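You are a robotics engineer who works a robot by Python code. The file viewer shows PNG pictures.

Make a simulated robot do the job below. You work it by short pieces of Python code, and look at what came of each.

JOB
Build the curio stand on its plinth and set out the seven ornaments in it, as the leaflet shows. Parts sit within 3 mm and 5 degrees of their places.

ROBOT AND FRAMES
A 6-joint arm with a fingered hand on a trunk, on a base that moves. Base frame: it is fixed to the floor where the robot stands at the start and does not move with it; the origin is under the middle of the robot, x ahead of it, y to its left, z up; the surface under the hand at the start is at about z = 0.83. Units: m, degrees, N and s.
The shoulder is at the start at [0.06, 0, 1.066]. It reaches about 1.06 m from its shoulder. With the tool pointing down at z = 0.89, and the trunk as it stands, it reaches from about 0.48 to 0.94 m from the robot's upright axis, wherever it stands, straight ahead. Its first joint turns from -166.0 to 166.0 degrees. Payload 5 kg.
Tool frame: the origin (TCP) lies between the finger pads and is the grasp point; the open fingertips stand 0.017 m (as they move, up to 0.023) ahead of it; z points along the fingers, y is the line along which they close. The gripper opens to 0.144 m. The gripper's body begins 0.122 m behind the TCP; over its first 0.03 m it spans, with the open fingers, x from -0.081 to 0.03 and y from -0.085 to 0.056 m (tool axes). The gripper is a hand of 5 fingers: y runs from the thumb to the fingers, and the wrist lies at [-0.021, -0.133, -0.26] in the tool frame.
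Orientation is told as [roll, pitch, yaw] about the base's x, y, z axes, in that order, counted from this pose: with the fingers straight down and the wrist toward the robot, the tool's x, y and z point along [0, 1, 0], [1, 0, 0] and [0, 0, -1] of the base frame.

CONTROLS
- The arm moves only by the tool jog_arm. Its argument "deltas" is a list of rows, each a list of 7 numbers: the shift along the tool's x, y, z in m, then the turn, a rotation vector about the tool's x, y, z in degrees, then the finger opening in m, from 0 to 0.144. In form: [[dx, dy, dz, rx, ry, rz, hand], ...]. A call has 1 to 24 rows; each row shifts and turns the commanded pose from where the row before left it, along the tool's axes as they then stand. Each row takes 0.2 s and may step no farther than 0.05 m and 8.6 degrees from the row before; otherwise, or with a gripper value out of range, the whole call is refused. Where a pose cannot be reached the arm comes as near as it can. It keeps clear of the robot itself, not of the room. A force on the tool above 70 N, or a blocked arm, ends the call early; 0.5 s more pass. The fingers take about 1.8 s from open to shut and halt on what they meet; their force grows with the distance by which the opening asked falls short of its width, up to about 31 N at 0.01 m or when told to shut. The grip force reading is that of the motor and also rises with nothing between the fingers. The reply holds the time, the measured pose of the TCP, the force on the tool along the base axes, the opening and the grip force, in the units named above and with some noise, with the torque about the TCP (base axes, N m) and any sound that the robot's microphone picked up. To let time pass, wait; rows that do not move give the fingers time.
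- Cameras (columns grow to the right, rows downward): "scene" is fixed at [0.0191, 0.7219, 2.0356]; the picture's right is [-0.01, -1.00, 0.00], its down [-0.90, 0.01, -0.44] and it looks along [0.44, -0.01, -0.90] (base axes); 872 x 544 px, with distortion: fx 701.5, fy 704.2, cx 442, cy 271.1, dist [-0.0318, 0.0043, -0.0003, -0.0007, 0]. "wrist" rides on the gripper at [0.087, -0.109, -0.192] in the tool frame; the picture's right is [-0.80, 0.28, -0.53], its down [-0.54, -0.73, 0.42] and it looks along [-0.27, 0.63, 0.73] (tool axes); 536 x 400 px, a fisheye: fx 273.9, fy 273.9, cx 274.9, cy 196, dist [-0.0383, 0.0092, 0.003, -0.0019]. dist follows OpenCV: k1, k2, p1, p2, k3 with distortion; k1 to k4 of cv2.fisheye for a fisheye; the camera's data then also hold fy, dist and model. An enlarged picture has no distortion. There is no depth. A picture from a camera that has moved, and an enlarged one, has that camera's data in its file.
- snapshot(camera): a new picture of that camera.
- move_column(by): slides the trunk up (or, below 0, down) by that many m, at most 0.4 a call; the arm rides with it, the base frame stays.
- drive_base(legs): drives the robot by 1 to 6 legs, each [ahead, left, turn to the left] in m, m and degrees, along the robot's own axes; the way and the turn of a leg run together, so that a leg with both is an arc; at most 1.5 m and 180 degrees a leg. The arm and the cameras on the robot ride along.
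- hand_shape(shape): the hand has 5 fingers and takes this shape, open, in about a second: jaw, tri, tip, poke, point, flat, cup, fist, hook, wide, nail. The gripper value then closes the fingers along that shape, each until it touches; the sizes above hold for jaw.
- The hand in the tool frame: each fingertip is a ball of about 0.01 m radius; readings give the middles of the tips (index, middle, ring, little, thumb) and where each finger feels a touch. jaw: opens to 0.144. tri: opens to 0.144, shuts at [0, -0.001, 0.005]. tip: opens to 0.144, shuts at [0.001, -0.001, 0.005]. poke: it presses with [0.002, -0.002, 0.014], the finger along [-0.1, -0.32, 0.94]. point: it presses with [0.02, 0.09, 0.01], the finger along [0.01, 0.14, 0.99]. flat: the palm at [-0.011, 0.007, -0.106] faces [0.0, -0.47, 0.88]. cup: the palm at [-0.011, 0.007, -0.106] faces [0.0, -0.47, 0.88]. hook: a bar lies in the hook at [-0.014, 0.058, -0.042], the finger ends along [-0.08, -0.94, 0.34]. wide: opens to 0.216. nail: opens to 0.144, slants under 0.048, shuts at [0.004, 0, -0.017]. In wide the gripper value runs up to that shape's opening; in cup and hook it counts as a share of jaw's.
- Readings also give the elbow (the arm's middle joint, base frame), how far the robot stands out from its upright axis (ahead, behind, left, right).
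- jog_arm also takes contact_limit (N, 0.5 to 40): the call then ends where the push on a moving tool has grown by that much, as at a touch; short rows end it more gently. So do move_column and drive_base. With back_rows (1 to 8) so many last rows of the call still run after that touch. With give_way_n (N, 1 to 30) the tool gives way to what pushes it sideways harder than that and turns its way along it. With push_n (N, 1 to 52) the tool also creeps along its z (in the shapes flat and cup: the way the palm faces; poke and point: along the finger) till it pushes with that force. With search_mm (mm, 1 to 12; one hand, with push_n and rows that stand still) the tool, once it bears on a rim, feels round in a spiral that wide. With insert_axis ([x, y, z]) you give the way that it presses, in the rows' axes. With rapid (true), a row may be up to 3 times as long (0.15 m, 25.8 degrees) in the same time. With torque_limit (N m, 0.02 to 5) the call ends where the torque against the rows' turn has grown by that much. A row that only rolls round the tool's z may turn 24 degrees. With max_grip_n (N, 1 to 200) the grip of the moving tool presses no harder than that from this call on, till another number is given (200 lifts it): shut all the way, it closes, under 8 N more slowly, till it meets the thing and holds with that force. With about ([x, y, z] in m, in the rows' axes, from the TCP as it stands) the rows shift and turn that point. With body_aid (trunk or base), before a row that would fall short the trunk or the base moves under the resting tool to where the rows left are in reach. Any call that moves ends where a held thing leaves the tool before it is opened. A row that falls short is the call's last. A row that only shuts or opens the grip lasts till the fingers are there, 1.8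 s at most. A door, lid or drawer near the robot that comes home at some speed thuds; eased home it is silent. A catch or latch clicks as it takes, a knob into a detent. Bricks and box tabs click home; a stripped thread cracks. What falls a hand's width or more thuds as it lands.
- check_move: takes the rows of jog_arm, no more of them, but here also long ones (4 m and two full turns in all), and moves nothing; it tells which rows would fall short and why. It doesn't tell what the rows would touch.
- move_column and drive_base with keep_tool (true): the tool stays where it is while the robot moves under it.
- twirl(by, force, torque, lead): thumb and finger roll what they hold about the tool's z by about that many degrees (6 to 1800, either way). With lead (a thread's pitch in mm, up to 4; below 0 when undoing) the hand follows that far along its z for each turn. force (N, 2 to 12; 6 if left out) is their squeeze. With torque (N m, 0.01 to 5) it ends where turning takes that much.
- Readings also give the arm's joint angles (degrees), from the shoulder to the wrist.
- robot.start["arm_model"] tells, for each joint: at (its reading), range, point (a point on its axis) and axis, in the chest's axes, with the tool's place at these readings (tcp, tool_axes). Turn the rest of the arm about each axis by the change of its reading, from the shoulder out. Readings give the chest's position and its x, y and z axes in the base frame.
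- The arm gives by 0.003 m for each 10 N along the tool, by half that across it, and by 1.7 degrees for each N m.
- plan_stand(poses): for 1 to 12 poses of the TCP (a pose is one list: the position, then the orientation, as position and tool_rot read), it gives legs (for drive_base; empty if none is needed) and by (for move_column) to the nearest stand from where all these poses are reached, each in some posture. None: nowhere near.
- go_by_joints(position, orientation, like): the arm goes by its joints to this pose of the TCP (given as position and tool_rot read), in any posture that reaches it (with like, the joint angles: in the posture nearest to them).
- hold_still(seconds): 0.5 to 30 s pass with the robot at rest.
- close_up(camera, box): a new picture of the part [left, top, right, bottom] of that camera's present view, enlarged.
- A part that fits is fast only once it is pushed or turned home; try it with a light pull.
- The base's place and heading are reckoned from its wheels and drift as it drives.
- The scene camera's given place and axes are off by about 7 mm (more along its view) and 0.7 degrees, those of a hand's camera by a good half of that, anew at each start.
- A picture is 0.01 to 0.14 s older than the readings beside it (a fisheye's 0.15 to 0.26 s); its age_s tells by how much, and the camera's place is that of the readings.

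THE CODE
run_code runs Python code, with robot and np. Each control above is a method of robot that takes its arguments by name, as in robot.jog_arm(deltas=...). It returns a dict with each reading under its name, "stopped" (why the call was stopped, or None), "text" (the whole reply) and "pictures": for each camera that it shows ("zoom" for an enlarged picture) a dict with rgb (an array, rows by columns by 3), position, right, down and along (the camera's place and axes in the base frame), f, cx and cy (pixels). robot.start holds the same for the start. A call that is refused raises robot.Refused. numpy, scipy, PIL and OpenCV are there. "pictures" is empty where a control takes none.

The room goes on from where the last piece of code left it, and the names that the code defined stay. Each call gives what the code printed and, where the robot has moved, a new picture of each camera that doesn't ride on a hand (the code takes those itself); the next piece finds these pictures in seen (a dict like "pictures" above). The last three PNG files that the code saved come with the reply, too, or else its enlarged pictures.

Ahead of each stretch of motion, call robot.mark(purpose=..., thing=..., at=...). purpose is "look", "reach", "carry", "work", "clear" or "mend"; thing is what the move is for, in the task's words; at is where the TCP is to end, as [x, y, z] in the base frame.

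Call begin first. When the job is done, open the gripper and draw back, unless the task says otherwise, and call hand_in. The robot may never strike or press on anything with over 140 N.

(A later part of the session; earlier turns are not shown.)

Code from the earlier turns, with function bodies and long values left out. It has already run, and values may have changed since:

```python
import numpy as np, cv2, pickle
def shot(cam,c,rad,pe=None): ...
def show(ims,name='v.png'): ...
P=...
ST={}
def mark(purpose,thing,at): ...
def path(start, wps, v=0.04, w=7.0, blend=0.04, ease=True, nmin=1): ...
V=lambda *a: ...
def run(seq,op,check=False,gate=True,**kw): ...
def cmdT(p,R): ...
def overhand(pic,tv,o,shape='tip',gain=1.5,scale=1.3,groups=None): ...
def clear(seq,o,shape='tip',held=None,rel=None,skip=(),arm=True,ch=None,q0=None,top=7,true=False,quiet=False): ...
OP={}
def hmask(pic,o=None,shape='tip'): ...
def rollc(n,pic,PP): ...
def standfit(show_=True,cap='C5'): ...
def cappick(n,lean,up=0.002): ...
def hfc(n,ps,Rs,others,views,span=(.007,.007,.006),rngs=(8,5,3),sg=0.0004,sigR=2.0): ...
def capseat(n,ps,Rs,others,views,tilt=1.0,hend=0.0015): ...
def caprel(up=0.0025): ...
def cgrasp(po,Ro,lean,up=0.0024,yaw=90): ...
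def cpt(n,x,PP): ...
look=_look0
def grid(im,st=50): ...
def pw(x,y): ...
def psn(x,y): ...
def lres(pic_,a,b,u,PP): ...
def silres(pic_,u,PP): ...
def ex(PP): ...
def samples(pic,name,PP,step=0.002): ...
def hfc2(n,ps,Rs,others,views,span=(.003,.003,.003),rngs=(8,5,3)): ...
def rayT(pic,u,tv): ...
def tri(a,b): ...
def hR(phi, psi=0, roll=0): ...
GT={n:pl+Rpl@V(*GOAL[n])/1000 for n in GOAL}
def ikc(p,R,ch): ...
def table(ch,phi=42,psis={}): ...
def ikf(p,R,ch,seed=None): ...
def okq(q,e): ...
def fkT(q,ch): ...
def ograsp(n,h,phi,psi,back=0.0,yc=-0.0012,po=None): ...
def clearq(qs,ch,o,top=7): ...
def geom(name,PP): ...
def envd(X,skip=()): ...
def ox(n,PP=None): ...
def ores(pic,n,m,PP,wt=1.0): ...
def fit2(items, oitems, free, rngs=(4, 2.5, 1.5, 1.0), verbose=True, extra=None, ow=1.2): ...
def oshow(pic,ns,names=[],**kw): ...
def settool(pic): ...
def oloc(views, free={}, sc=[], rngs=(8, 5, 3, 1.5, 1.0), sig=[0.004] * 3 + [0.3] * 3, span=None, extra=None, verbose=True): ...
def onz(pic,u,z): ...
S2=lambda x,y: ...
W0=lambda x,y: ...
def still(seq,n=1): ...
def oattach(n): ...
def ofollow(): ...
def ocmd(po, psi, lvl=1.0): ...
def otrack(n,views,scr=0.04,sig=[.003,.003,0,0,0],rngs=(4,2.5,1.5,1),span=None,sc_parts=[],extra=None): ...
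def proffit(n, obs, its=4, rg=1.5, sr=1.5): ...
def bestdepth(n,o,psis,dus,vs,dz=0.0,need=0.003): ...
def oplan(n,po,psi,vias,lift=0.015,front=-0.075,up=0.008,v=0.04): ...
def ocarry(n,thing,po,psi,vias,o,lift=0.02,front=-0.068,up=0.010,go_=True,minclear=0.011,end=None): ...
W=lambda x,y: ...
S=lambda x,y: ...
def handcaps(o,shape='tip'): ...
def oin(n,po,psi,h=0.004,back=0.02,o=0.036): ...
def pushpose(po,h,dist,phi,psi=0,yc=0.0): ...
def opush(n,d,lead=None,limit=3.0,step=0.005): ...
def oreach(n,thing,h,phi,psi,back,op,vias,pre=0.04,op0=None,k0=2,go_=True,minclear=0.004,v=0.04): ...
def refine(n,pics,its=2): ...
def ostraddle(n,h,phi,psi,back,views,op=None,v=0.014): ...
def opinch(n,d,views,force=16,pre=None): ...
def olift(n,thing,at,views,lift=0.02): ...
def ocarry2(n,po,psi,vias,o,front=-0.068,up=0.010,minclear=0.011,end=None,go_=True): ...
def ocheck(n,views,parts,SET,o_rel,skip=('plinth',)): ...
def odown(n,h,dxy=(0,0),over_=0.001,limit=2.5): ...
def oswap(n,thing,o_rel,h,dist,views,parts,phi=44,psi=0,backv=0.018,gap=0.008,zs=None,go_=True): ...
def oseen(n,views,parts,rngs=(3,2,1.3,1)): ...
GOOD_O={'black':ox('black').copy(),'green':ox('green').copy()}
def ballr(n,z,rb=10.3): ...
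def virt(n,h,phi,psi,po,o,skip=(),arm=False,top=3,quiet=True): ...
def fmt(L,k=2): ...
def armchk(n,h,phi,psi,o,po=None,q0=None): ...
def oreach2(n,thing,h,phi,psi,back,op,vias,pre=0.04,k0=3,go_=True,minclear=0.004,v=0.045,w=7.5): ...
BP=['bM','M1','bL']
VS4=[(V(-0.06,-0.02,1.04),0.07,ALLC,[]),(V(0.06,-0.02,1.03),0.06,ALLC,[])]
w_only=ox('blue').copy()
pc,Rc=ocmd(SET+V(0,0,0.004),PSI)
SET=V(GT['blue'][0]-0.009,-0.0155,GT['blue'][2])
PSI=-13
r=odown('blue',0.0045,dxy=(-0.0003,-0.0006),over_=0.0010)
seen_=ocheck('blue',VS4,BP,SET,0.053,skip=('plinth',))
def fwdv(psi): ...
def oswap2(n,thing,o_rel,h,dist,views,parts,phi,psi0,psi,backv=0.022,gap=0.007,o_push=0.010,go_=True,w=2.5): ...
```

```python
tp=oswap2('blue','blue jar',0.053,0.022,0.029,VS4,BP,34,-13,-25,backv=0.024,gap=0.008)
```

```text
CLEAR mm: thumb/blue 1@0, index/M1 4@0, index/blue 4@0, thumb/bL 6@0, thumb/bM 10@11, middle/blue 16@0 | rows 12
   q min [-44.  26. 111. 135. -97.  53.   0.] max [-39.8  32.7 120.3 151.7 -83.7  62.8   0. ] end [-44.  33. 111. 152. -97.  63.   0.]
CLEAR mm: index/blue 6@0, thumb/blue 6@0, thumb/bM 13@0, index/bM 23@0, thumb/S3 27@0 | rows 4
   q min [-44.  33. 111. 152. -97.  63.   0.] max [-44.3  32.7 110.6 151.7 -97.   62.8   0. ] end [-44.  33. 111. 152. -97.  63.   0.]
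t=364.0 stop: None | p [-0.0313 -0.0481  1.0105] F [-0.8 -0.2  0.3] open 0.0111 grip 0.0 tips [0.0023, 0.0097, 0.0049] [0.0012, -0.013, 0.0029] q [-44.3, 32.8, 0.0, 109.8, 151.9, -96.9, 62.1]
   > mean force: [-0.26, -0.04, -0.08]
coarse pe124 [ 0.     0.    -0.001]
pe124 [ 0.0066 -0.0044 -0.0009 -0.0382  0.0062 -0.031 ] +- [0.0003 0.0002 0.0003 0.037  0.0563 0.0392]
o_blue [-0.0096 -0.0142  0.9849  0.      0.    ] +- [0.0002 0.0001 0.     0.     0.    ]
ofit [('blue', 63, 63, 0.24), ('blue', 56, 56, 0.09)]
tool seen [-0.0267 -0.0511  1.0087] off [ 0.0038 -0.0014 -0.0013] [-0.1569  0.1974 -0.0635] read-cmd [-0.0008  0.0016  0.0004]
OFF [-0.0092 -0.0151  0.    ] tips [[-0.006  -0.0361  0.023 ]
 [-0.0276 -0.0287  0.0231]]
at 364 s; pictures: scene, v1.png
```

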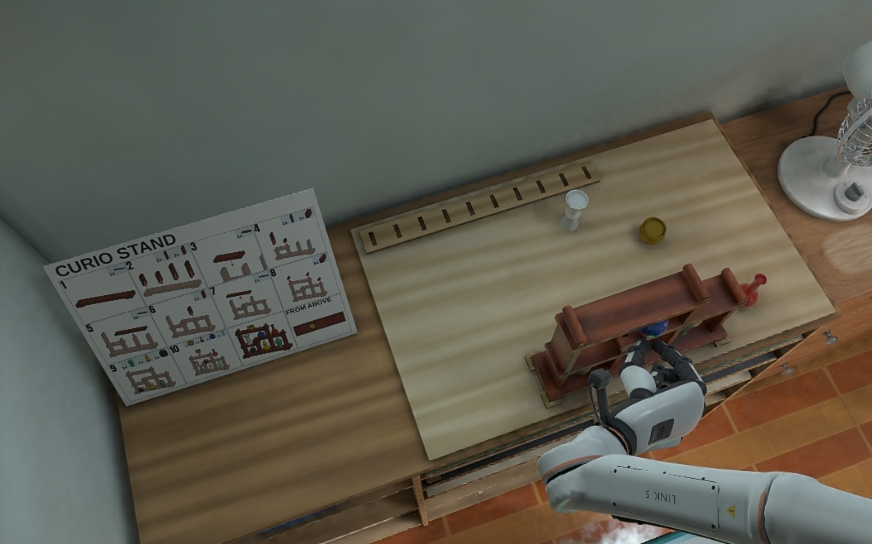

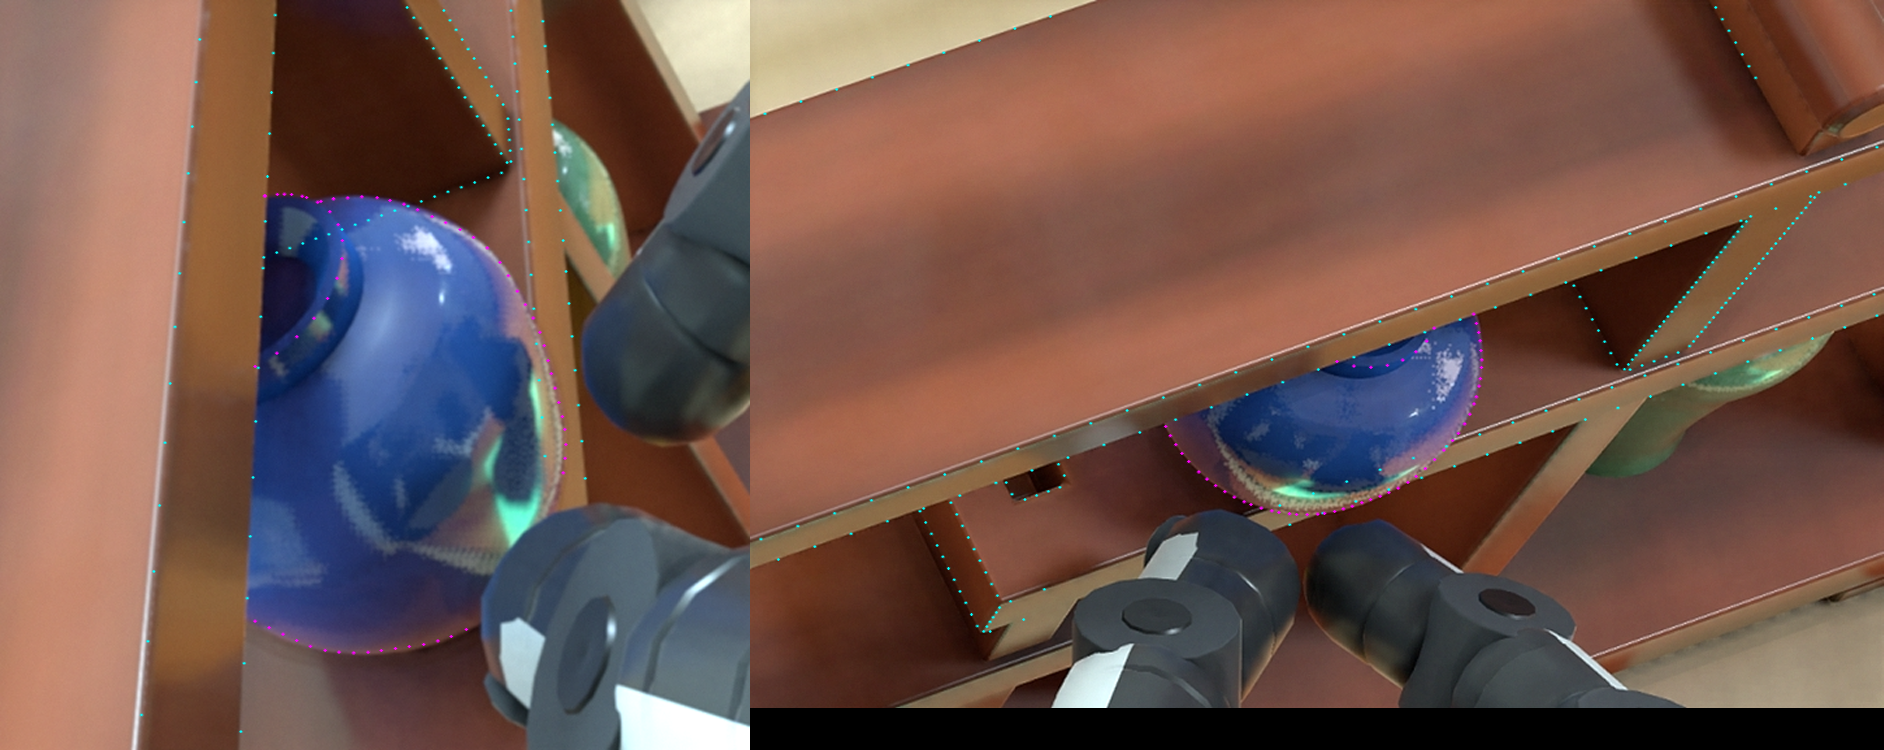

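```python
f=fwdv(-25); yv=V(f[1],-f[0],0)
mark('work','blue jar',GT['blue']+V(0,0,0.024)-f*0.033)
r=opush('blue',V(0.0092,0.0151,0)*0.72+f*0.003,lead=f*0.0045+yv*0.0012+V(0,0,-0.001),step=0.004)
P['o_blue'][:2]+=V(0.0092,0.0151)*0.72; OP['blue']=ox('blue')[:3].copy()
tp=oseen('blue',VS4,BP)
```

```text
CLEAR mm: thumb/bM 8@3, index/bM 11@4, thumb/bL 17@4, thumb/S3 21@4, index/M1 35@4, index/bL 37@4 | rows 6
   q min [-44.  33. 110. 149. -97.  61.   0.] max [-42.   33.5 110.5 151.  -95.6  62.6   0. ] end [-42.  33. 110. 149. -96.  61.   0.]
t=365.7 stop: None | p [-0.0203 -0.0329  1.0106] F [-0.5  0.5 -0.5] open 0.0092 grip 0.1 tips [0.0023, 0.0108, 0.0039] [-0.0005, -0.0128, 0.0039] q [-42.1, 33.3, 0.0, 109.0, 149.7, -95.6, 60.6]
coarse pe125 [ 0.    -0.001  0.001]
pe125 [ 0.0064 -0.0054 -0.0018 -0.0801 -0.0696 -0.0339] +- [0.0003 0.0002 0.0003 0.0416 0.0717 0.042 ]
o_blue [-0.0029 -0.0022  0.9849  0.      0.    ] +- [0.0005 0.0003 0.     0.     0.    ]
ofit [('blue', 23, 23, 0.35), ('blue', 17, 17, 0.14)]
tool seen [-0.0151 -0.0347  1.0083] off [ 0.0045 -0.0022 -0.0008] [-0.1539  0.1478  0.0014] read-cmd [-0.0007 -0.0004  0.0015]
OFF [-0.0025 -0.0031  0.    ] tips [[-0.0005 -0.0329  0.0231]
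 [-0.0226 -0.0245  0.0207]]
at 366 s; pictures: scene, v1.png
```

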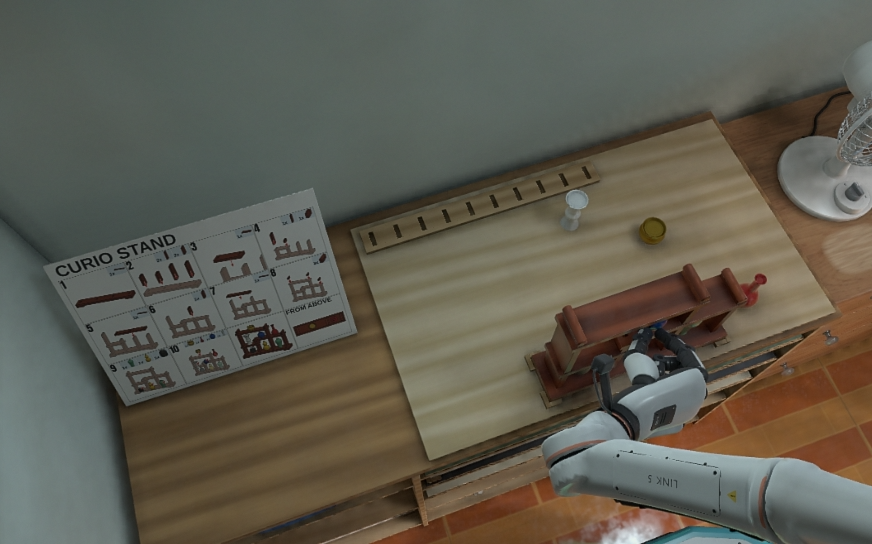

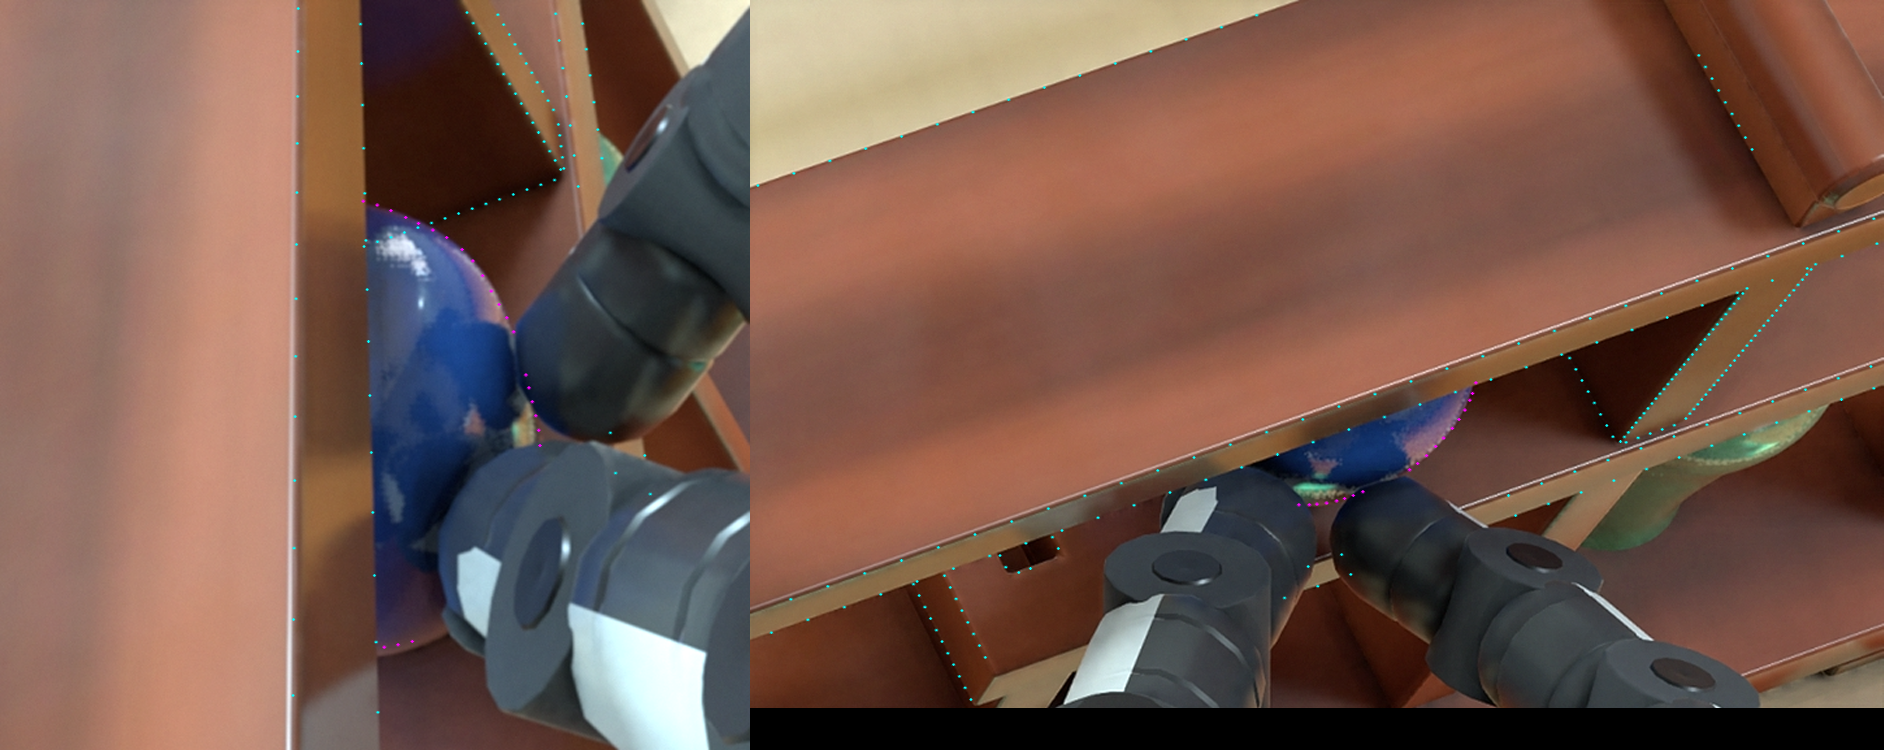

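```python
r=opush('blue',V(0.0024,0.0029,0),step=0.002)
P['o_blue'][:2]+=V(0.0022,0.0026); OP['blue']=ox('blue')[:3].copy()
tp=oseen('blue',VS4,BP)
```

```text
CLEAR mm: thumb/bM 8@0, index/bM 11@1, thumb/bL 15@1, thumb/S3 22@0, index/M1 31@1, index/bL 35@1 | rows 3
   q min [-42.  33. 110. 149. -95.  61.   0.] max [-41.6  33.3 109.7 149.2 -95.4  61.2   0. ] end [-42.  33. 110. 149. -95.  61.   0.]
t=366.7 stop: None | p [-0.0195 -0.029   1.0101] F [ 0.3 -0.4  0. ] open 0.0078 grip 0.1 tips [0.0016, 0.0149, 0.0061] [0.0008, -0.0158, 0.0046] q [-41.7, 33.4, 0.0, 108.7, 149.4, -95.4, 60.3]
coarse pe126 [-0.001 -0.001  0.001]
pe126 [ 0.0057 -0.006  -0.0012  0.052  -0.0762  0.034 ] +- [0.0003 0.0002 0.0003 0.0415 0.0771 0.0422]
o_blue [-0.      0.0005  0.9849  0.      0.    ] +- [0.0005 0.0003 0.     0.     0.    ]
ofit [('blue', 19, 19, 0.25), ('blue', 16, 16, 0.24)]
tool seen [-0.0133 -0.0322  1.0086] off [ 0.0039 -0.0026 -0.0005] [-0.1439  0.1547 -0.0181] read-cmd [-0.0023  0.0006  0.001 ]
OFF [ 0.0004 -0.0004  0.    ] tips [[ 0.0027 -0.0335  0.0216]
 [-0.0259 -0.0222  0.0217]]
at 367 s; pictures: scene, v1.png
```

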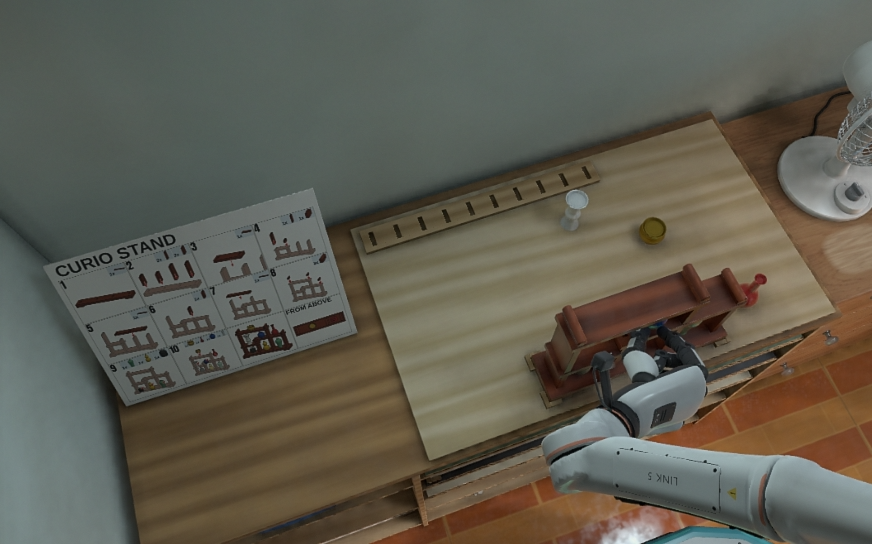

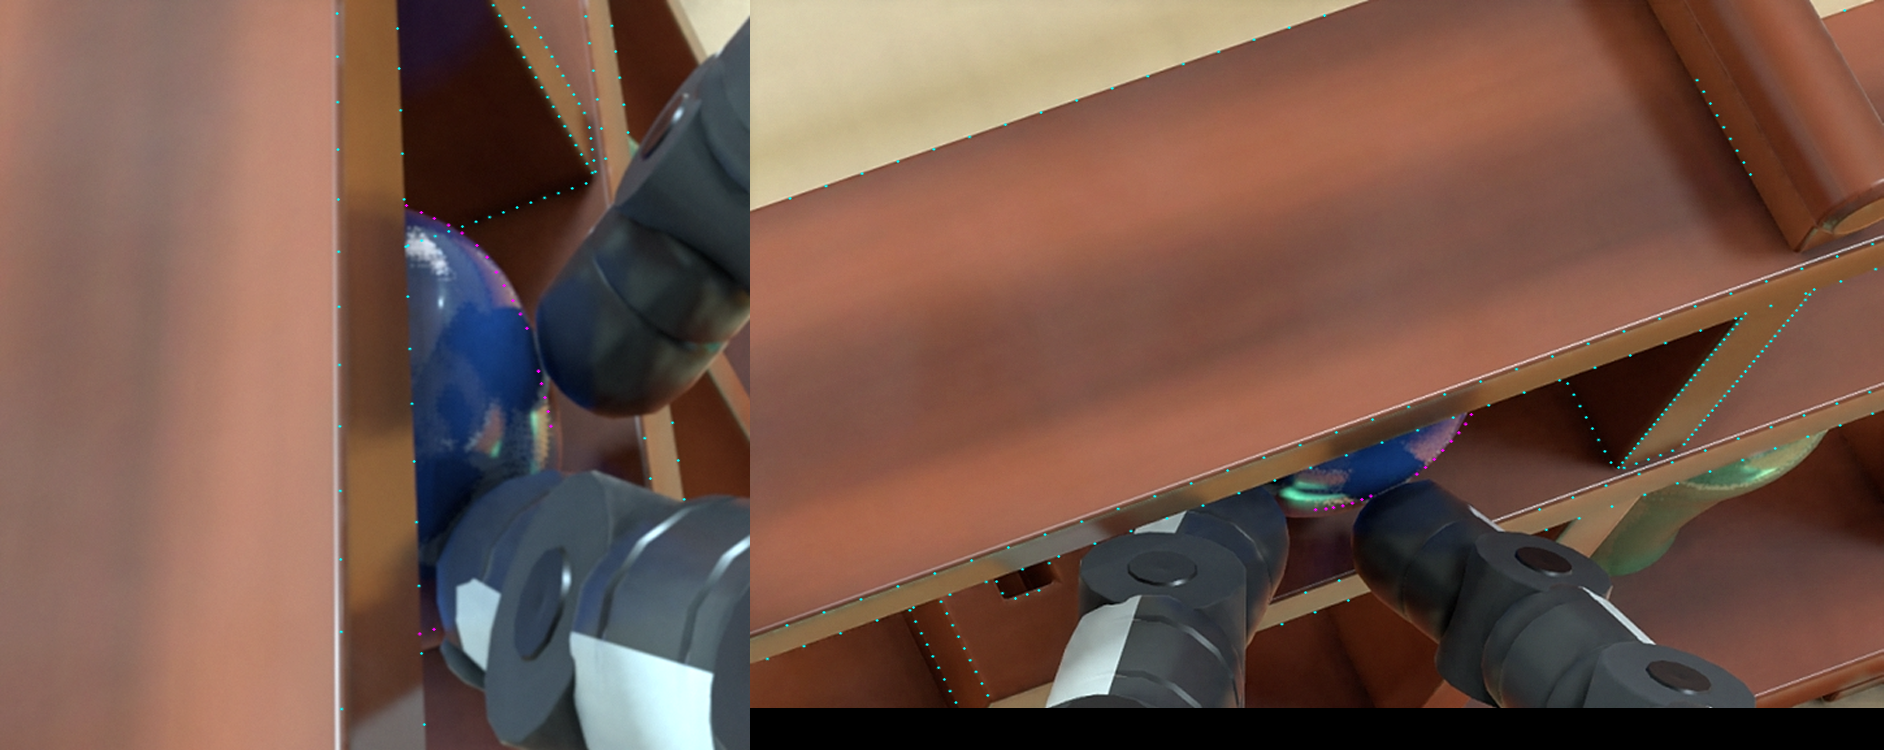

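```python
c=ox('blue')[:3]+V(0.004,-0.018,0.02)
s1=hmask(shot('scene',c,0.022))
k,it=look([(c,0.028,BP)])
P[k]=P['pe126'].copy()
P['o_blue']=V(-0.0004,0.0009,0.9849,0,0)
show([oshow(it[0][0],['blue'],BP,gain=2.2,scale=1.5),oshow(s1,['blue'],BP,gain=2.6,scale=1.3)],'v1.png')
```

```text
at 367 s; pictures: v1.png
```

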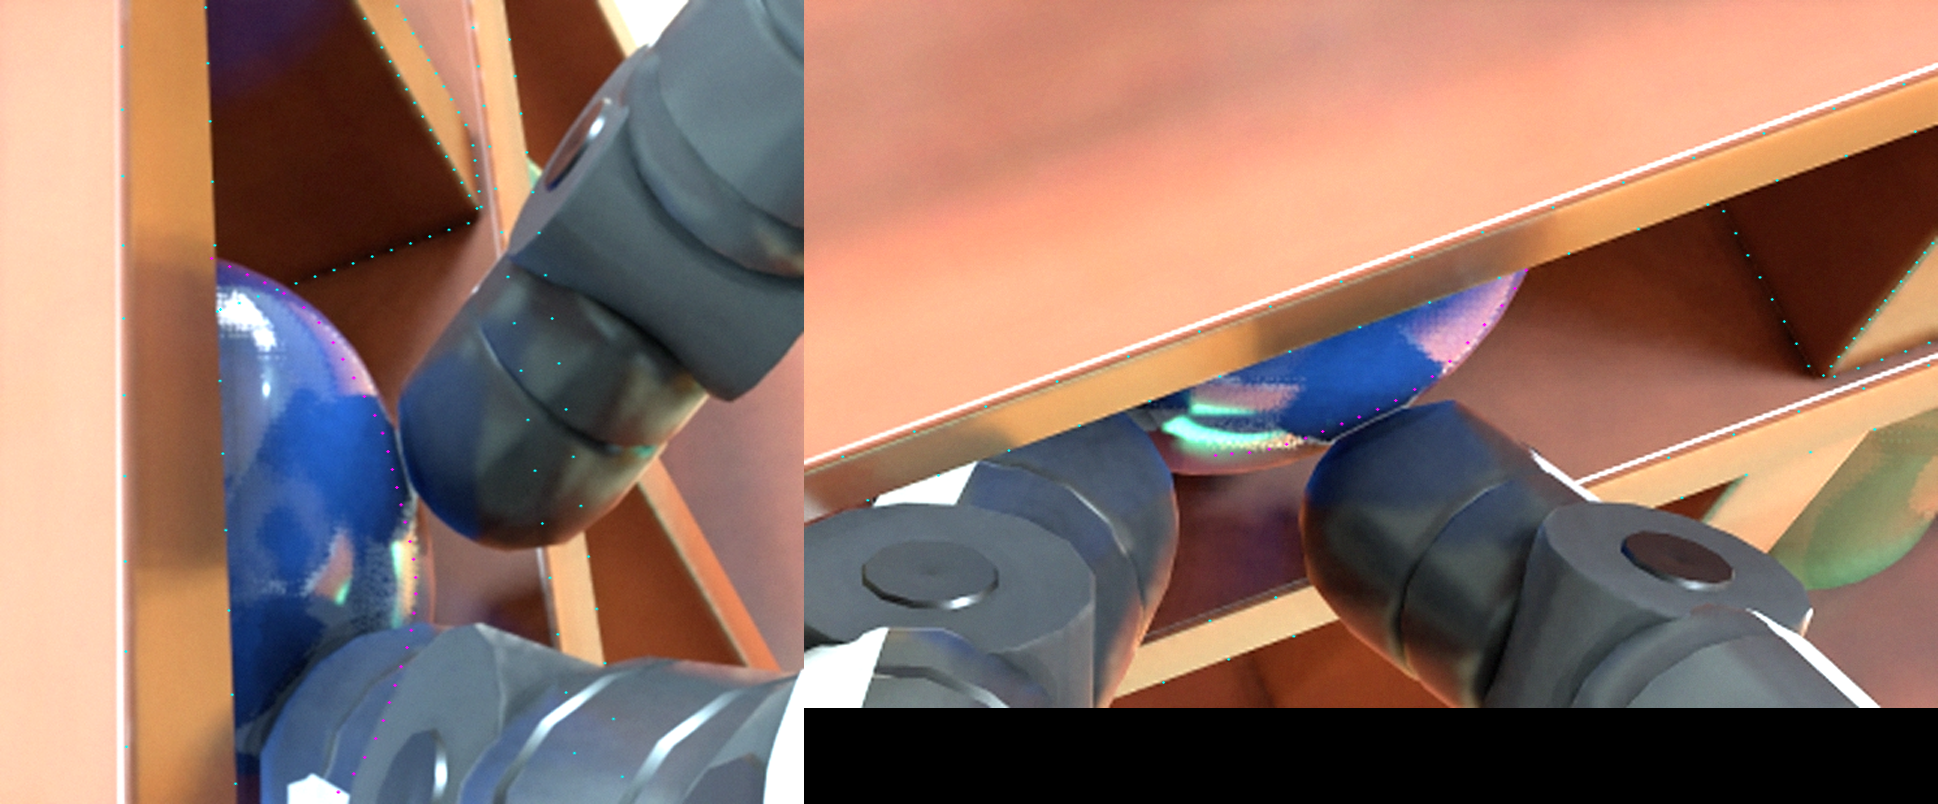

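```python
r=opush('blue',V(0.0002,0.0017,0),step=0.002)
s1=hmask(shot('scene',c,0.022))
it=oloc([(c,0.028,BP,[])]+VS4,rngs=(3,2,1.3,1))
P['o_blue']=V(-0.0004,0.0009,0.9849,0,0); OP['blue']=ox('blue')[:3].copy()
show([oshow(it[0][0],['blue'],BP,gain=2.2,scale=1.5),oshow(s1,['blue'],BP,gain=2.6,scale=1.3)],'v1.png')
```

```text
CLEAR mm: thumb/bM 9@0, index/bM 11@0, thumb/bL 14@0, thumb/S3 22@0, index/M1 31@0, index/bL 34@0 | rows 2
   q min [-42.  33. 109. 149. -95.  61.   0.] max [-41.6  33.4 109.4 149.  -95.4  60.9   0. ] end [-42.  33. 109. 149. -95.  61.   0.]
t=367.3 stop: None | p [-0.0187 -0.0275  1.0096] F [-0.3  0.2 -0.4] open 0.0078 grip 0.1 tips [0.0016, 0.0149, 0.0061] [0.0008, -0.0158, 0.0046] q [-41.6, 33.5, 0.0, 108.5, 149.3, -95.4, 60.1]
pe128 [ 0.0065 -0.0065 -0.0006  0.0169 -0.1935 -0.0287] +- [0.0003 0.0002 0.0003 0.0414 0.076  0.0424]
ofit []
tool seen [-0.0131 -0.0303  1.0088] off [ 0.0039 -0.0023 -0.0002] [-0.1107  0.098  -0.0567] read-cmd [-0.0017  0.0004  0.0005]
at 367 s; pictures: scene, v1.png
```

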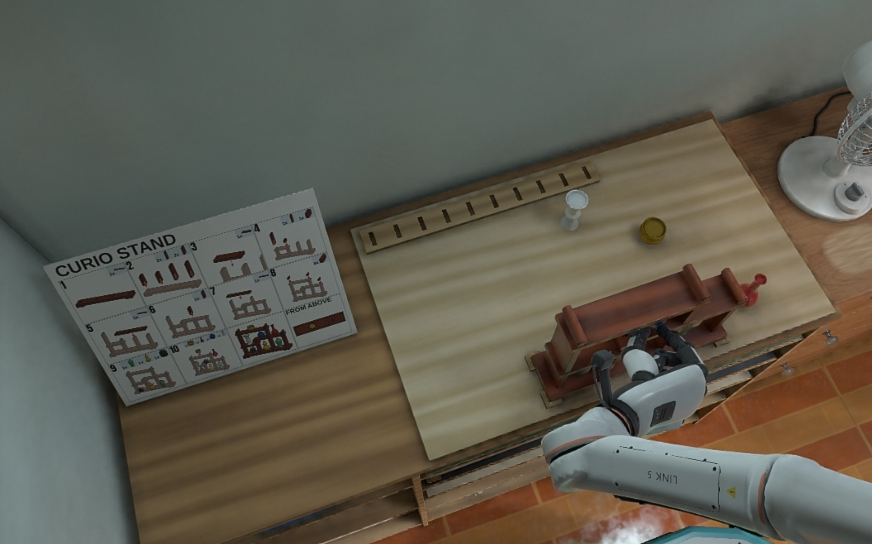

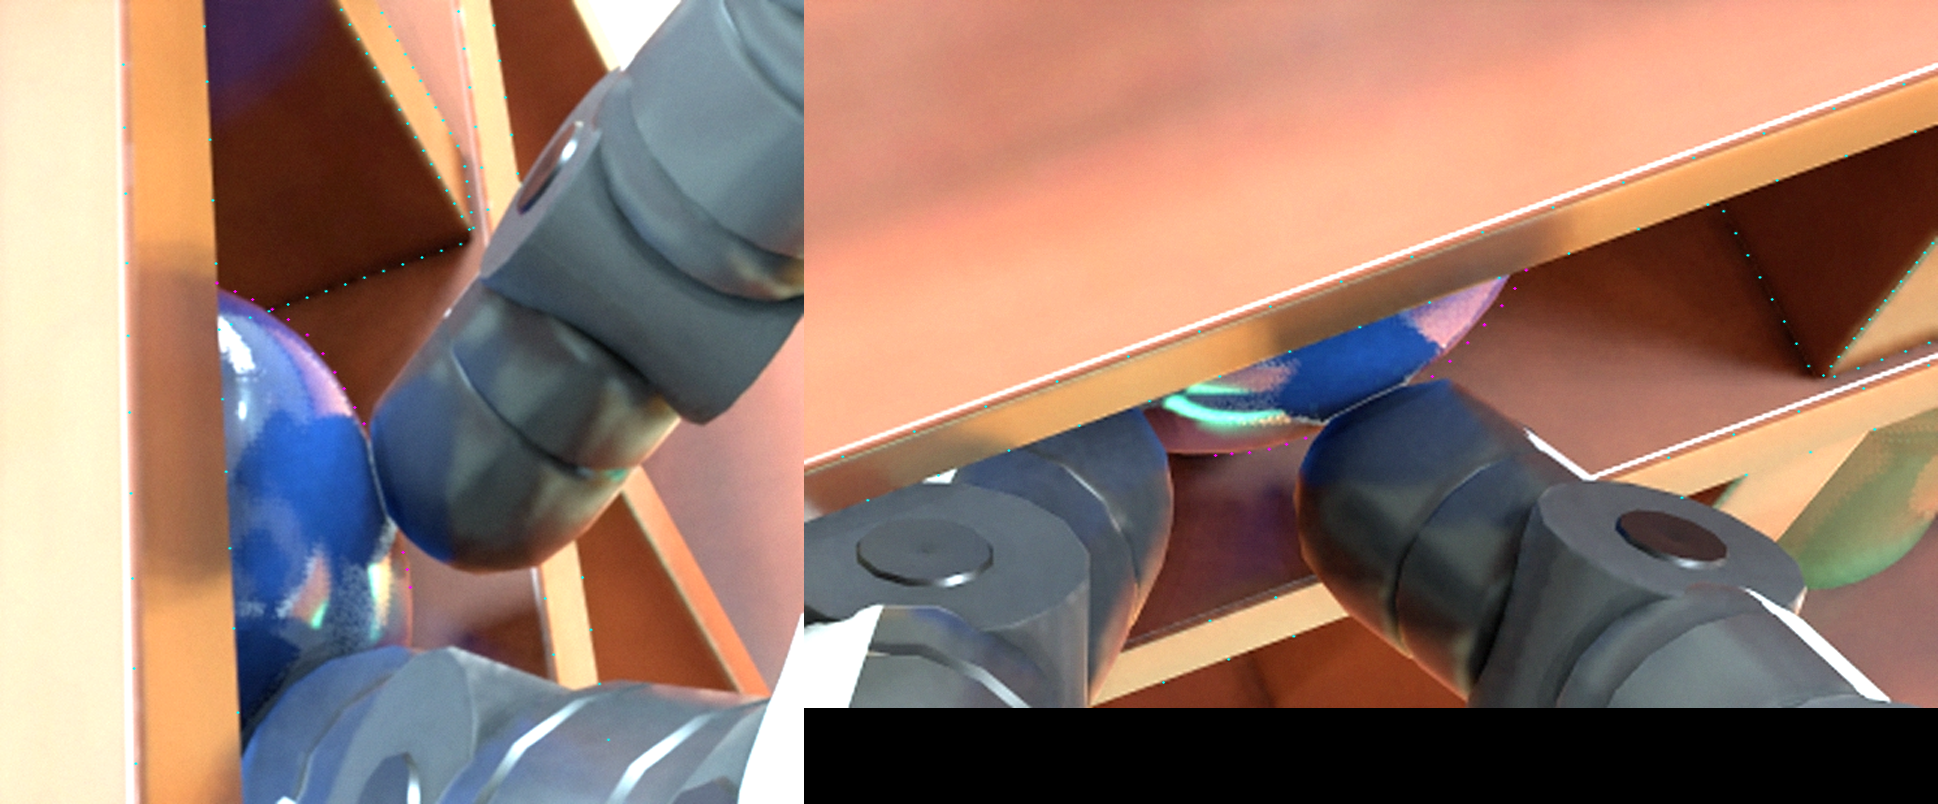

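```python
P['o_blue'][0]-=0.001; OP['blue']=ox('blue')[:3].copy(); GOOD_O['blue']=ox('blue').copy()
print([(z,round(ballr('white',z),1)) for z in range(16,72,3)])
for phi in (30,36,42):
  for h in (0.052,0.057):
    for psi in (10,20,30,38):
        res=None
        for v in np.arange(0.0004,-0.03,-0.002):
            L=virt('white',h,phi,psi,GT['white']*V(1,0,1)+V(0,v,0),0.030)
            if L[0][1][0]>=0.0035: res=(round(float(v),3),fmt(L,3)); break
        print(phi,h,psi,res)
```

```text
[(16, np.float64(23.6)), (19, np.float64(22.9)), (22, np.float64(22.2)), (25, np.float64(22.0)), (28, np.float64(21.8)), (31, np.float64(23.5)), (34, np.float64(24.6)), (37, np.float64(25.0)), (40, np.float64(25.3)), (43, np.float64(24.9)), (46, np.float64(23.8)), (49, np.float64(22.5)), (52, np.float64(22.0)), (55, np.float64(22.2)), (58, np.float64(22.5)), (61, np.float64(22.9)), (64, np.float64(23.7)), (67, np.float64(24.5)), (70, np.float64(25.3))]
30 0.052 10 (-0.026, 'thumb/T8 4.1 index/bM 6.5 index/S3 20.0')
30 0.052 20 (-0.016, 'thumb/T8 3.9 index/bM 6.5 index/S3 17.0')
30 0.052 30 (-0.008, 'index/bL 4.2 thumb/T8 6.5 index/bM 7.0')
30 0.052 38 (-0.018, 'index/bL 3.7 index/bM 7.7 middle/bM 9.2')
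30 0.057 10 (-0.026, 'thumb/T8 4.1 index/bM 10.9 index/S3 23.6')
30 0.057 20 (-0.016, 'thumb/T8 3.9 index/bM 11.2 index/bL 13.2')
30 0.057 30 (-0.014, 'index/bL 4.4 thumb/T8 7.3 index/bM 11.6')
30 0.057 38 (-0.024, 'index/bL 4.3 index/bM 12.2 thumb/T8 13.4')
36 0.052 10 (-0.026, 'thumb/T8 3.9 index/bM 7.2 index/S3 20.2')
36 0.052 20 (-0.016, 'thumb/T8 3.8 index/bM 7.3 index/bL 10.5')
36 0.052 30 (-0.018, 'index/bL 3.8 index/bM 7.8 thumb/T8 7.9')
36 0.052 38 (-0.028, 'index/bL 3.8 index/bM 8.7 thumb/T8 15.7')
36 0.057 10 (-0.026, 'thumb/T8 3.9 index/bM 11.3 index/bL 21.5')
36 0.057 20 (-0.016, 'thumb/T8 3.8 index/bL 7.1 index/bM 11.6')
36 0.057 30 (-0.024, 'index/bL 4.6 thumb/T8 10.1 index/bM 12.4')
36 0.057 38 None
42 0.052 10 (-0.026, 'thumb/T8 3.7 index/bM 7.5 index/bL 19.4')
42 0.052 20 (-0.016, 'thumb/T8 3.5 index/bL 4.0 index/bM 7.9')
42 0.052 30 (-0.028, 'index/bL 4.6 index/bM 8.7 thumb/T8 12.3')
42 0.052 38 None
42 0.057 10 (-0.026, 'thumb/T8 3.7 index/bM 11.7 index/bL 16.4')
42 0.057 20 (-0.02, 'index/bL 3.8 thumb/T8 5.0 index/bM 12.0')
42 0.057 30 None
42 0.057 38 None
at 367 s; pictures: none, as the robot has not moved
```

```python
for phi in (18,21,24,27):
  for h in (0.052,):
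    for psi in (30,33,36,39,42):
        L=virt('white',h,phi,psi,GT['white'],0.029)
        print(phi,h,psi,fmt(L,4))
for phi in (20,24):
    q=np.array([7,63,74,-55,-40,122.])
    for psi in (65,70,75,80,85,90):
        g,Rg=ograsp('white',0.052,phi,psi); gc,Rc=cmdT(g,Rg)
        L,Q=clear([(gc,Rc)],0.05,skip=('white',),quiet=True,q0=q); q=Q[-1,:6]; print('white',phi,psi,fmt(L,4),np.round(Q[-1],0))
    armchk('white',0.052,phi,36,0.029,po=GT['white'],q0=np.array([-30,30,120,60,-50,60.]))
```

```text
18 0.052 30 middle/bM -2.5 ring/bM 2.8 index/blue 3.7 index/bM 4.8
18 0.052 33 middle/bM -2.5 ring/bM -0.5 index/blue 1.4 ring/S3 4.3
18 0.052 36 ring/bM -3.8 middle/bM -2.5 index/blue -0.8 ring/S3 2.4
18 0.052 39 ring/bM -7.3 index/blue -2.9 middle/bM -2.5 ring/S3 1.2
18 0.052 42 ring/bM -10.9 index/blue -5.2 middle/bM -2.5 middle/blue -1.1
21 0.052 30 middle/bM 0.2 ring/bM 3.5 index/blue 4.2 index/bM 5.4
21 0.052 33 middle/bM 0.2 ring/bM 0.2 index/blue 2.2 index/bM 5.5
21 0.052 36 ring/bM -3.2 middle/bM 0.2 index/blue 0.4 ring/S3 5.4
21 0.052 39 ring/bM -6.7 index/blue -1.5 middle/bM 0.2 middle/blue 3.0
21 0.052 42 ring/bM -10.3 index/blue -3.6 middle/blue -1.5 middle/bM 0.2
24 0.052 30 middle/bM 2.9 ring/bM 4.2 index/blue 5.2 thumb/T8 5.9
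24 0.052 33 ring/bM 0.9 middle/bM 2.9 index/blue 3.3 index/bL 5.2
24 0.052 36 ring/bM -2.4 index/blue 1.8 index/bL 2.6 middle/bM 2.9
24 0.052 39 ring/bM -5.8 index/bL -0.3 index/blue -0.0 middle/blue 2.6
24 0.052 42 ring/bM -8.8 index/bL -3.2 index/blue -1.8 middle/blue -1.8
27 0.052 30 index/bL 3.2 ring/bM 5.4 middle/bM 5.6 thumb/T8 5.8
27 0.052 33 index/bL 0.8 ring/bM 2.4 index/blue 4.6 middle/bM 5.6
27 0.052 36 index/bL -2.0 ring/bM -0.6 index/blue 3.1 middle/bM 5.6
27 0.052 39 index/bL -5.0 ring/bM -3.4 index/blue 1.7 middle/blue 2.3
27 0.052 42 index/bL -7.9 ring/bM -5.4 palm/bL -2.4 middle/blue -2.0
white 20 65 arm/bM -42.1 arm/C7 -36.8 arm/T4 -30.9 wrist/bM -20.8 [  7.  67.  77. -33. -54. 119.   0.]
white 20 70 arm/bM -22.7 arm/C7 -18.6 palm/gold -16.3 arm/T4 -10.7 [  9.  69.  72. -43. -56. 126.   0.]
white 20 75 palm/gold -14.1 arm/bM -5.5 arm/C7 -3.3 arm/red 5.6 [ 10.  72.  65. -51. -58. 133.   0.]
white 20 80 palm/gold -9.9 arm/bM 9.8 arm/C7 10.6 ring/mat 11.4 [ 11.  76.  58. -58. -61. 141.   0.]
white 20 85 palm/gold 1.4 ring/mat 11.4 palm/mat 13.8 arm/C7 21.2 [ 12.  80.  48. -65. -65. 149.   0.]
white 20 90 ring/mat 11.4 palm/mat 13.8 palm/gold 14.4 palm/rack 20.6 [ 13.  87.  35. -71. -70. 159.   0.]
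white 0.052 20 36 ring/bM -3.4 middle/bM -0.7 index/blue 0.0 [-31.  28. 141.  58. -76.  92.   0.]
white 24 65 arm/bM -43.1 arm/C7 -39.9 arm/T4 -28.0 wrist/bM -25.9 [  7.  65.  78. -36. -49. 117.   0.]
white 24 70 arm/bM -21.7 arm/C7 -20.2 arm/T4 -7.6 palm/gold -6.3 [  8.  67.  73. -46. -51. 124.   0.]
white 24 75 palm/gold -3.6 arm/C7 -3.1 arm/bM -2.5 arm/T4 11.6 [ 10.  70.  67. -54. -54. 131.   0.]
white 24 80 palm/gold -0.2 arm/C7 12.0 arm/bM 13.8 ring/mat 17.8 [ 11.  73.  60. -62. -58. 139.   0.]
white 24 85 palm/gold 7.6 ring/mat 17.8 palm/mat 22.7 arm/C7 24.0 [ 12.  78.  51. -68. -62. 147.   0.]
white 24 90 ring/mat 17.8 palm/gold 18.6 palm/mat 22.7 palm/rack 27.0 [ 12.  84.  39. -74. -67. 156.   0.]
white 0.052 24 36 ring/bM -2.4 index/blue 1.8 index/bL 2.6 [-31.  25. 140.  58. -70.  84.   0.]
at 367 s; pictures: none, as the robot has not moved
```

```python
best=[]
for phi in (24,25,26,27,28):
  for h in (0.051,0.053,0.055):
    for psi in (27,28,29,30,31):
        L=virt('white',h,phi,psi,GT['white'],0.029); best.append((L[0][1][0],phi,h,psi,fmt(L,5)))
for b in sorted(best,reverse=True)[:8]: print(b[1:])
C=handcaps(0.01)
for k in C: print(k,[(np.round(a,3).tolist(),np.round(b,3).tolist(),r0,r1) for a,b,r0,r1 in C[k]])
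print(ST['r']['fingertips'])
p,R=ST['tv']
s2=shot('scene',p+R@V(-0.02,0.01,-0.05),0.075)
show([overhand(s2,ST['tv'],0.009,gain=1.8,scale=1.5,groups=['middle','ring','index'])],'v1.png')
```

```text
(24, 0.055, 29, 'thumb/T8 5.4 middle/bM 5.9 ring/bM 5.9 index/bL 5.9 index/blue 7.0')
(24, 0.055, 30, 'ring/bM 4.9 index/bL 5.2 middle/bM 5.9 thumb/T8 5.9 index/blue 6.3')
(24, 0.055, 28, 'thumb/T8 4.8 middle/bM 5.9 index/bL 6.6 ring/bM 6.9 index/blue 7.7')
(26, 0.053, 29, 'index/bL 4.8 thumb/T8 5.3 middle/bM 5.7 ring/bM 6.3 index/blue 6.9')
(25, 0.053, 29, 'middle/bM 4.8 thumb/T8 5.3 ring/bM 5.8 index/bL 6.2 index/blue 6.5')
(25, 0.053, 30, 'ring/bM 4.8 middle/bM 4.8 index/bL 5.3 index/blue 5.9 thumb/T8 5.9')
(25, 0.055, 28, 'thumb/T8 4.7 index/bL 5.2 middle/bM 6.8 ring/bM 7.4 index/blue 8.0')
(25, 0.053, 28, 'thumb/T8 4.7 middle/bM 4.8 ring/bM 6.8 index/bL 6.9 index/bM 7.2')
thumb [([-0.0, -0.017, 0.004], [-0.001, -0.035, -0.02], 0.012, 0.013), ([-0.001, -0.035, -0.02], [0.0, -0.05, -0.065], 0.013, 0.015), ([0.004, -0.048, -0.086], [0.008, -0.036, -0.125], 0.021, 0.025)]
index [([0.0, 0.015, 0.006], [0.0, 0.03, -0.013], 0.01, 0.0112), ([0.0, 0.03, -0.013], [0.005, 0.044, -0.048], 0.0112, 0.012), ([0.005, 0.044, -0.048], [0.011, 0.044, -0.103], 0.012, 0.0145)]
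middle [([-0.012, 0.042, -0.095], [-0.012, 0.025, -0.05], 0.013, 0.013), ([-0.012, 0.025, -0.05], [-0.012, -0.002, -0.056], 0.013, 0.012), ([-0.012, -0.002, -0.056], [-0.012, -0.003, -0.082], 0.012, 0.01), ([-0.012, 0.036, -0.05], [-0.012, 0.005, -0.043], 0.012, 0.011), ([-0.017, 0.036, -0.043], [-0.013, -0.004, -0.058], 0.012, 0.0115), ([-0.017, 0.036, -0.043], [-0.013, 0.048, -0.103], 0.012, 0.014)]
ring [([-0.036, 0.04, -0.098], [-0.036, 0.018, -0.058], 0.013, 0.013), ([-0.036, 0.018, -0.058], [-0.036, -0.008, -0.066], 0.013, 0.012), ([-0.036, -0.008, -0.066], [-0.036, -0.008, -0.092], 0.012, 0.01), ([-0.056, 0.033, -0.105], [-0.056, 0.012, -0.07], 0.013, 0.013), ([-0.056, 0.012, -0.07], [-0.056, -0.01, -0.077], 0.013, 0.012), ([-0.056, -0.01, -0.077], [-0.056, -0.008, -0.099], 0.012, 0.01), ([-0.036, 0.03, -0.055], [-0.036, -0.005, -0.052], 0.012, 0.011), ([-0.056, 0.02, -0.065], [-0.054, -0.008, -0.062], 0.011, 0.011)]
palm [([0.0, -0.055, -0.16], [0.011, 0.036, -0.108], 0.022, 0.02), ([-0.022, -0.055, -0.16], [-0.012, 0.036, -0.108], 0.022, 0.02), ([-0.03, -0.055, -0.16], [-0.036, 0.036, -0.108], 0.022, 0.02), ([-0.045, -0.055, -0.16], [-0.06, 0.036, -0.108], 0.022, 0.02), ([-0.06, -0.03, -0.14], [-0.06, 0.02, -0.112], 0.021, 0.021)]
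wrist [([-0.022, -0.072, -0.179], [-0.022, -0.11, -0.229], 0.035, 0.042), ([-0.022, -0.11, -0.229], [-0.022, -0.133, -0.26], 0.045, 0.05)]
cam [([0.091, -0.119, -0.207], [0.091, -0.119, -0.207], 0.017, 0.017), ([0.091, -0.119, -0.207], [0.0, -0.098, -0.19], 0.012, 0.011)]
[[0.0016, 0.0149, 0.0061], [-0.0121, -0.0048, -0.0671], [-0.0353, -0.01, -0.0787], [-0.0514, -0.0124, -0.088], [0.0008, -0.0158, 0.0046]]
at 367 s; pictures: v1.png
```

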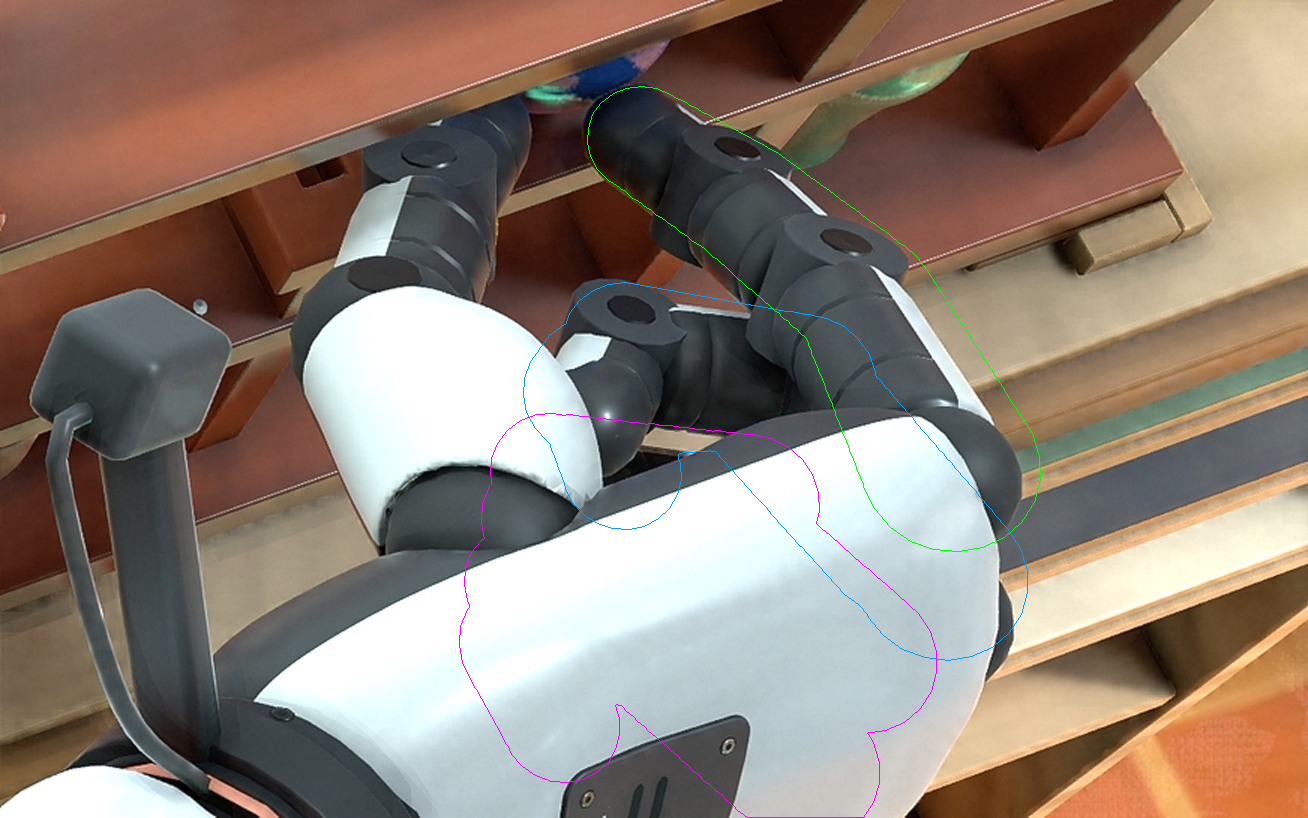

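```python
p,R=ST['pose']; f=fwdv(-25)
b=p-f*0.05
vias=[((b[0],b[1],p[2]+0.004),0.0),((-0.05,-0.09,1.11),0.1),((-0.04,-0.02,1.16),0.3),((0.01,0.13,1.14),0.6),((0.075,0.275,1.0),0.97)]
seq=oreach2('white','white gu',0.054,25,89,0.0,0.052,vias,pre=0.045,k0=4,go_=False,v=0.04,w=7.8)
```

```text
rows 22 0.04
CLEAR mm: thumb/blue 9@0, thumb/bM 10@0, index/blue 10@0, index/bM 16@0, thumb/bL 21@0, thumb/S3 24@0, index/bL 39@0 | rows 5
   q min [-49.  13. 110. 146. -98.  54.   0.] max [-42.8  32.8 123.  152.7 -95.6  63.6   0. ] end [-49.  13. 123. 146. -96.  54.   0.]
CLEAR mm: ring/C5 22@7, thumb/white 25@16, index/white 26@16, arm/fan 36@13, ring/gold 39@16 | rows 18
   q min [-49.  -1.  40. -76. -96.  31.   0.] max [ 16.5  81.  133.5 146.3 -23.9 157.7   0. ] end [ 15.  81.  40. -76. -69. 158.   0.]
CLEAR mm: thumb/white 13@0, index/white 16@0, palm/gold 19@0, ring/mat 21@0, middle/white 25@0, palm/mat 27@0, arm/C7 31@0 | rows 1
   q min [ 12.  81.  43. -74. -65. 154.   0.] max [ 12.1  81.2  42.8 -74.  -65.4 153.5   0. ] end [ 12.  81.  43. -74. -65. 154.   0.]
max dq [ 4.4  6.1  9.2 19.4  7.  14.8]
22 every row is in reach
fingertips at the last pose, as now bent (base frame): [[0.733, 0.434, 0.911], [0.736, 0.359, 0.929], [0.737, 0.338, 0.913], [0.74, 0.323, 0.902], [0.704, 0.422, 0.91]]
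at 367 s; pictures: scene
```

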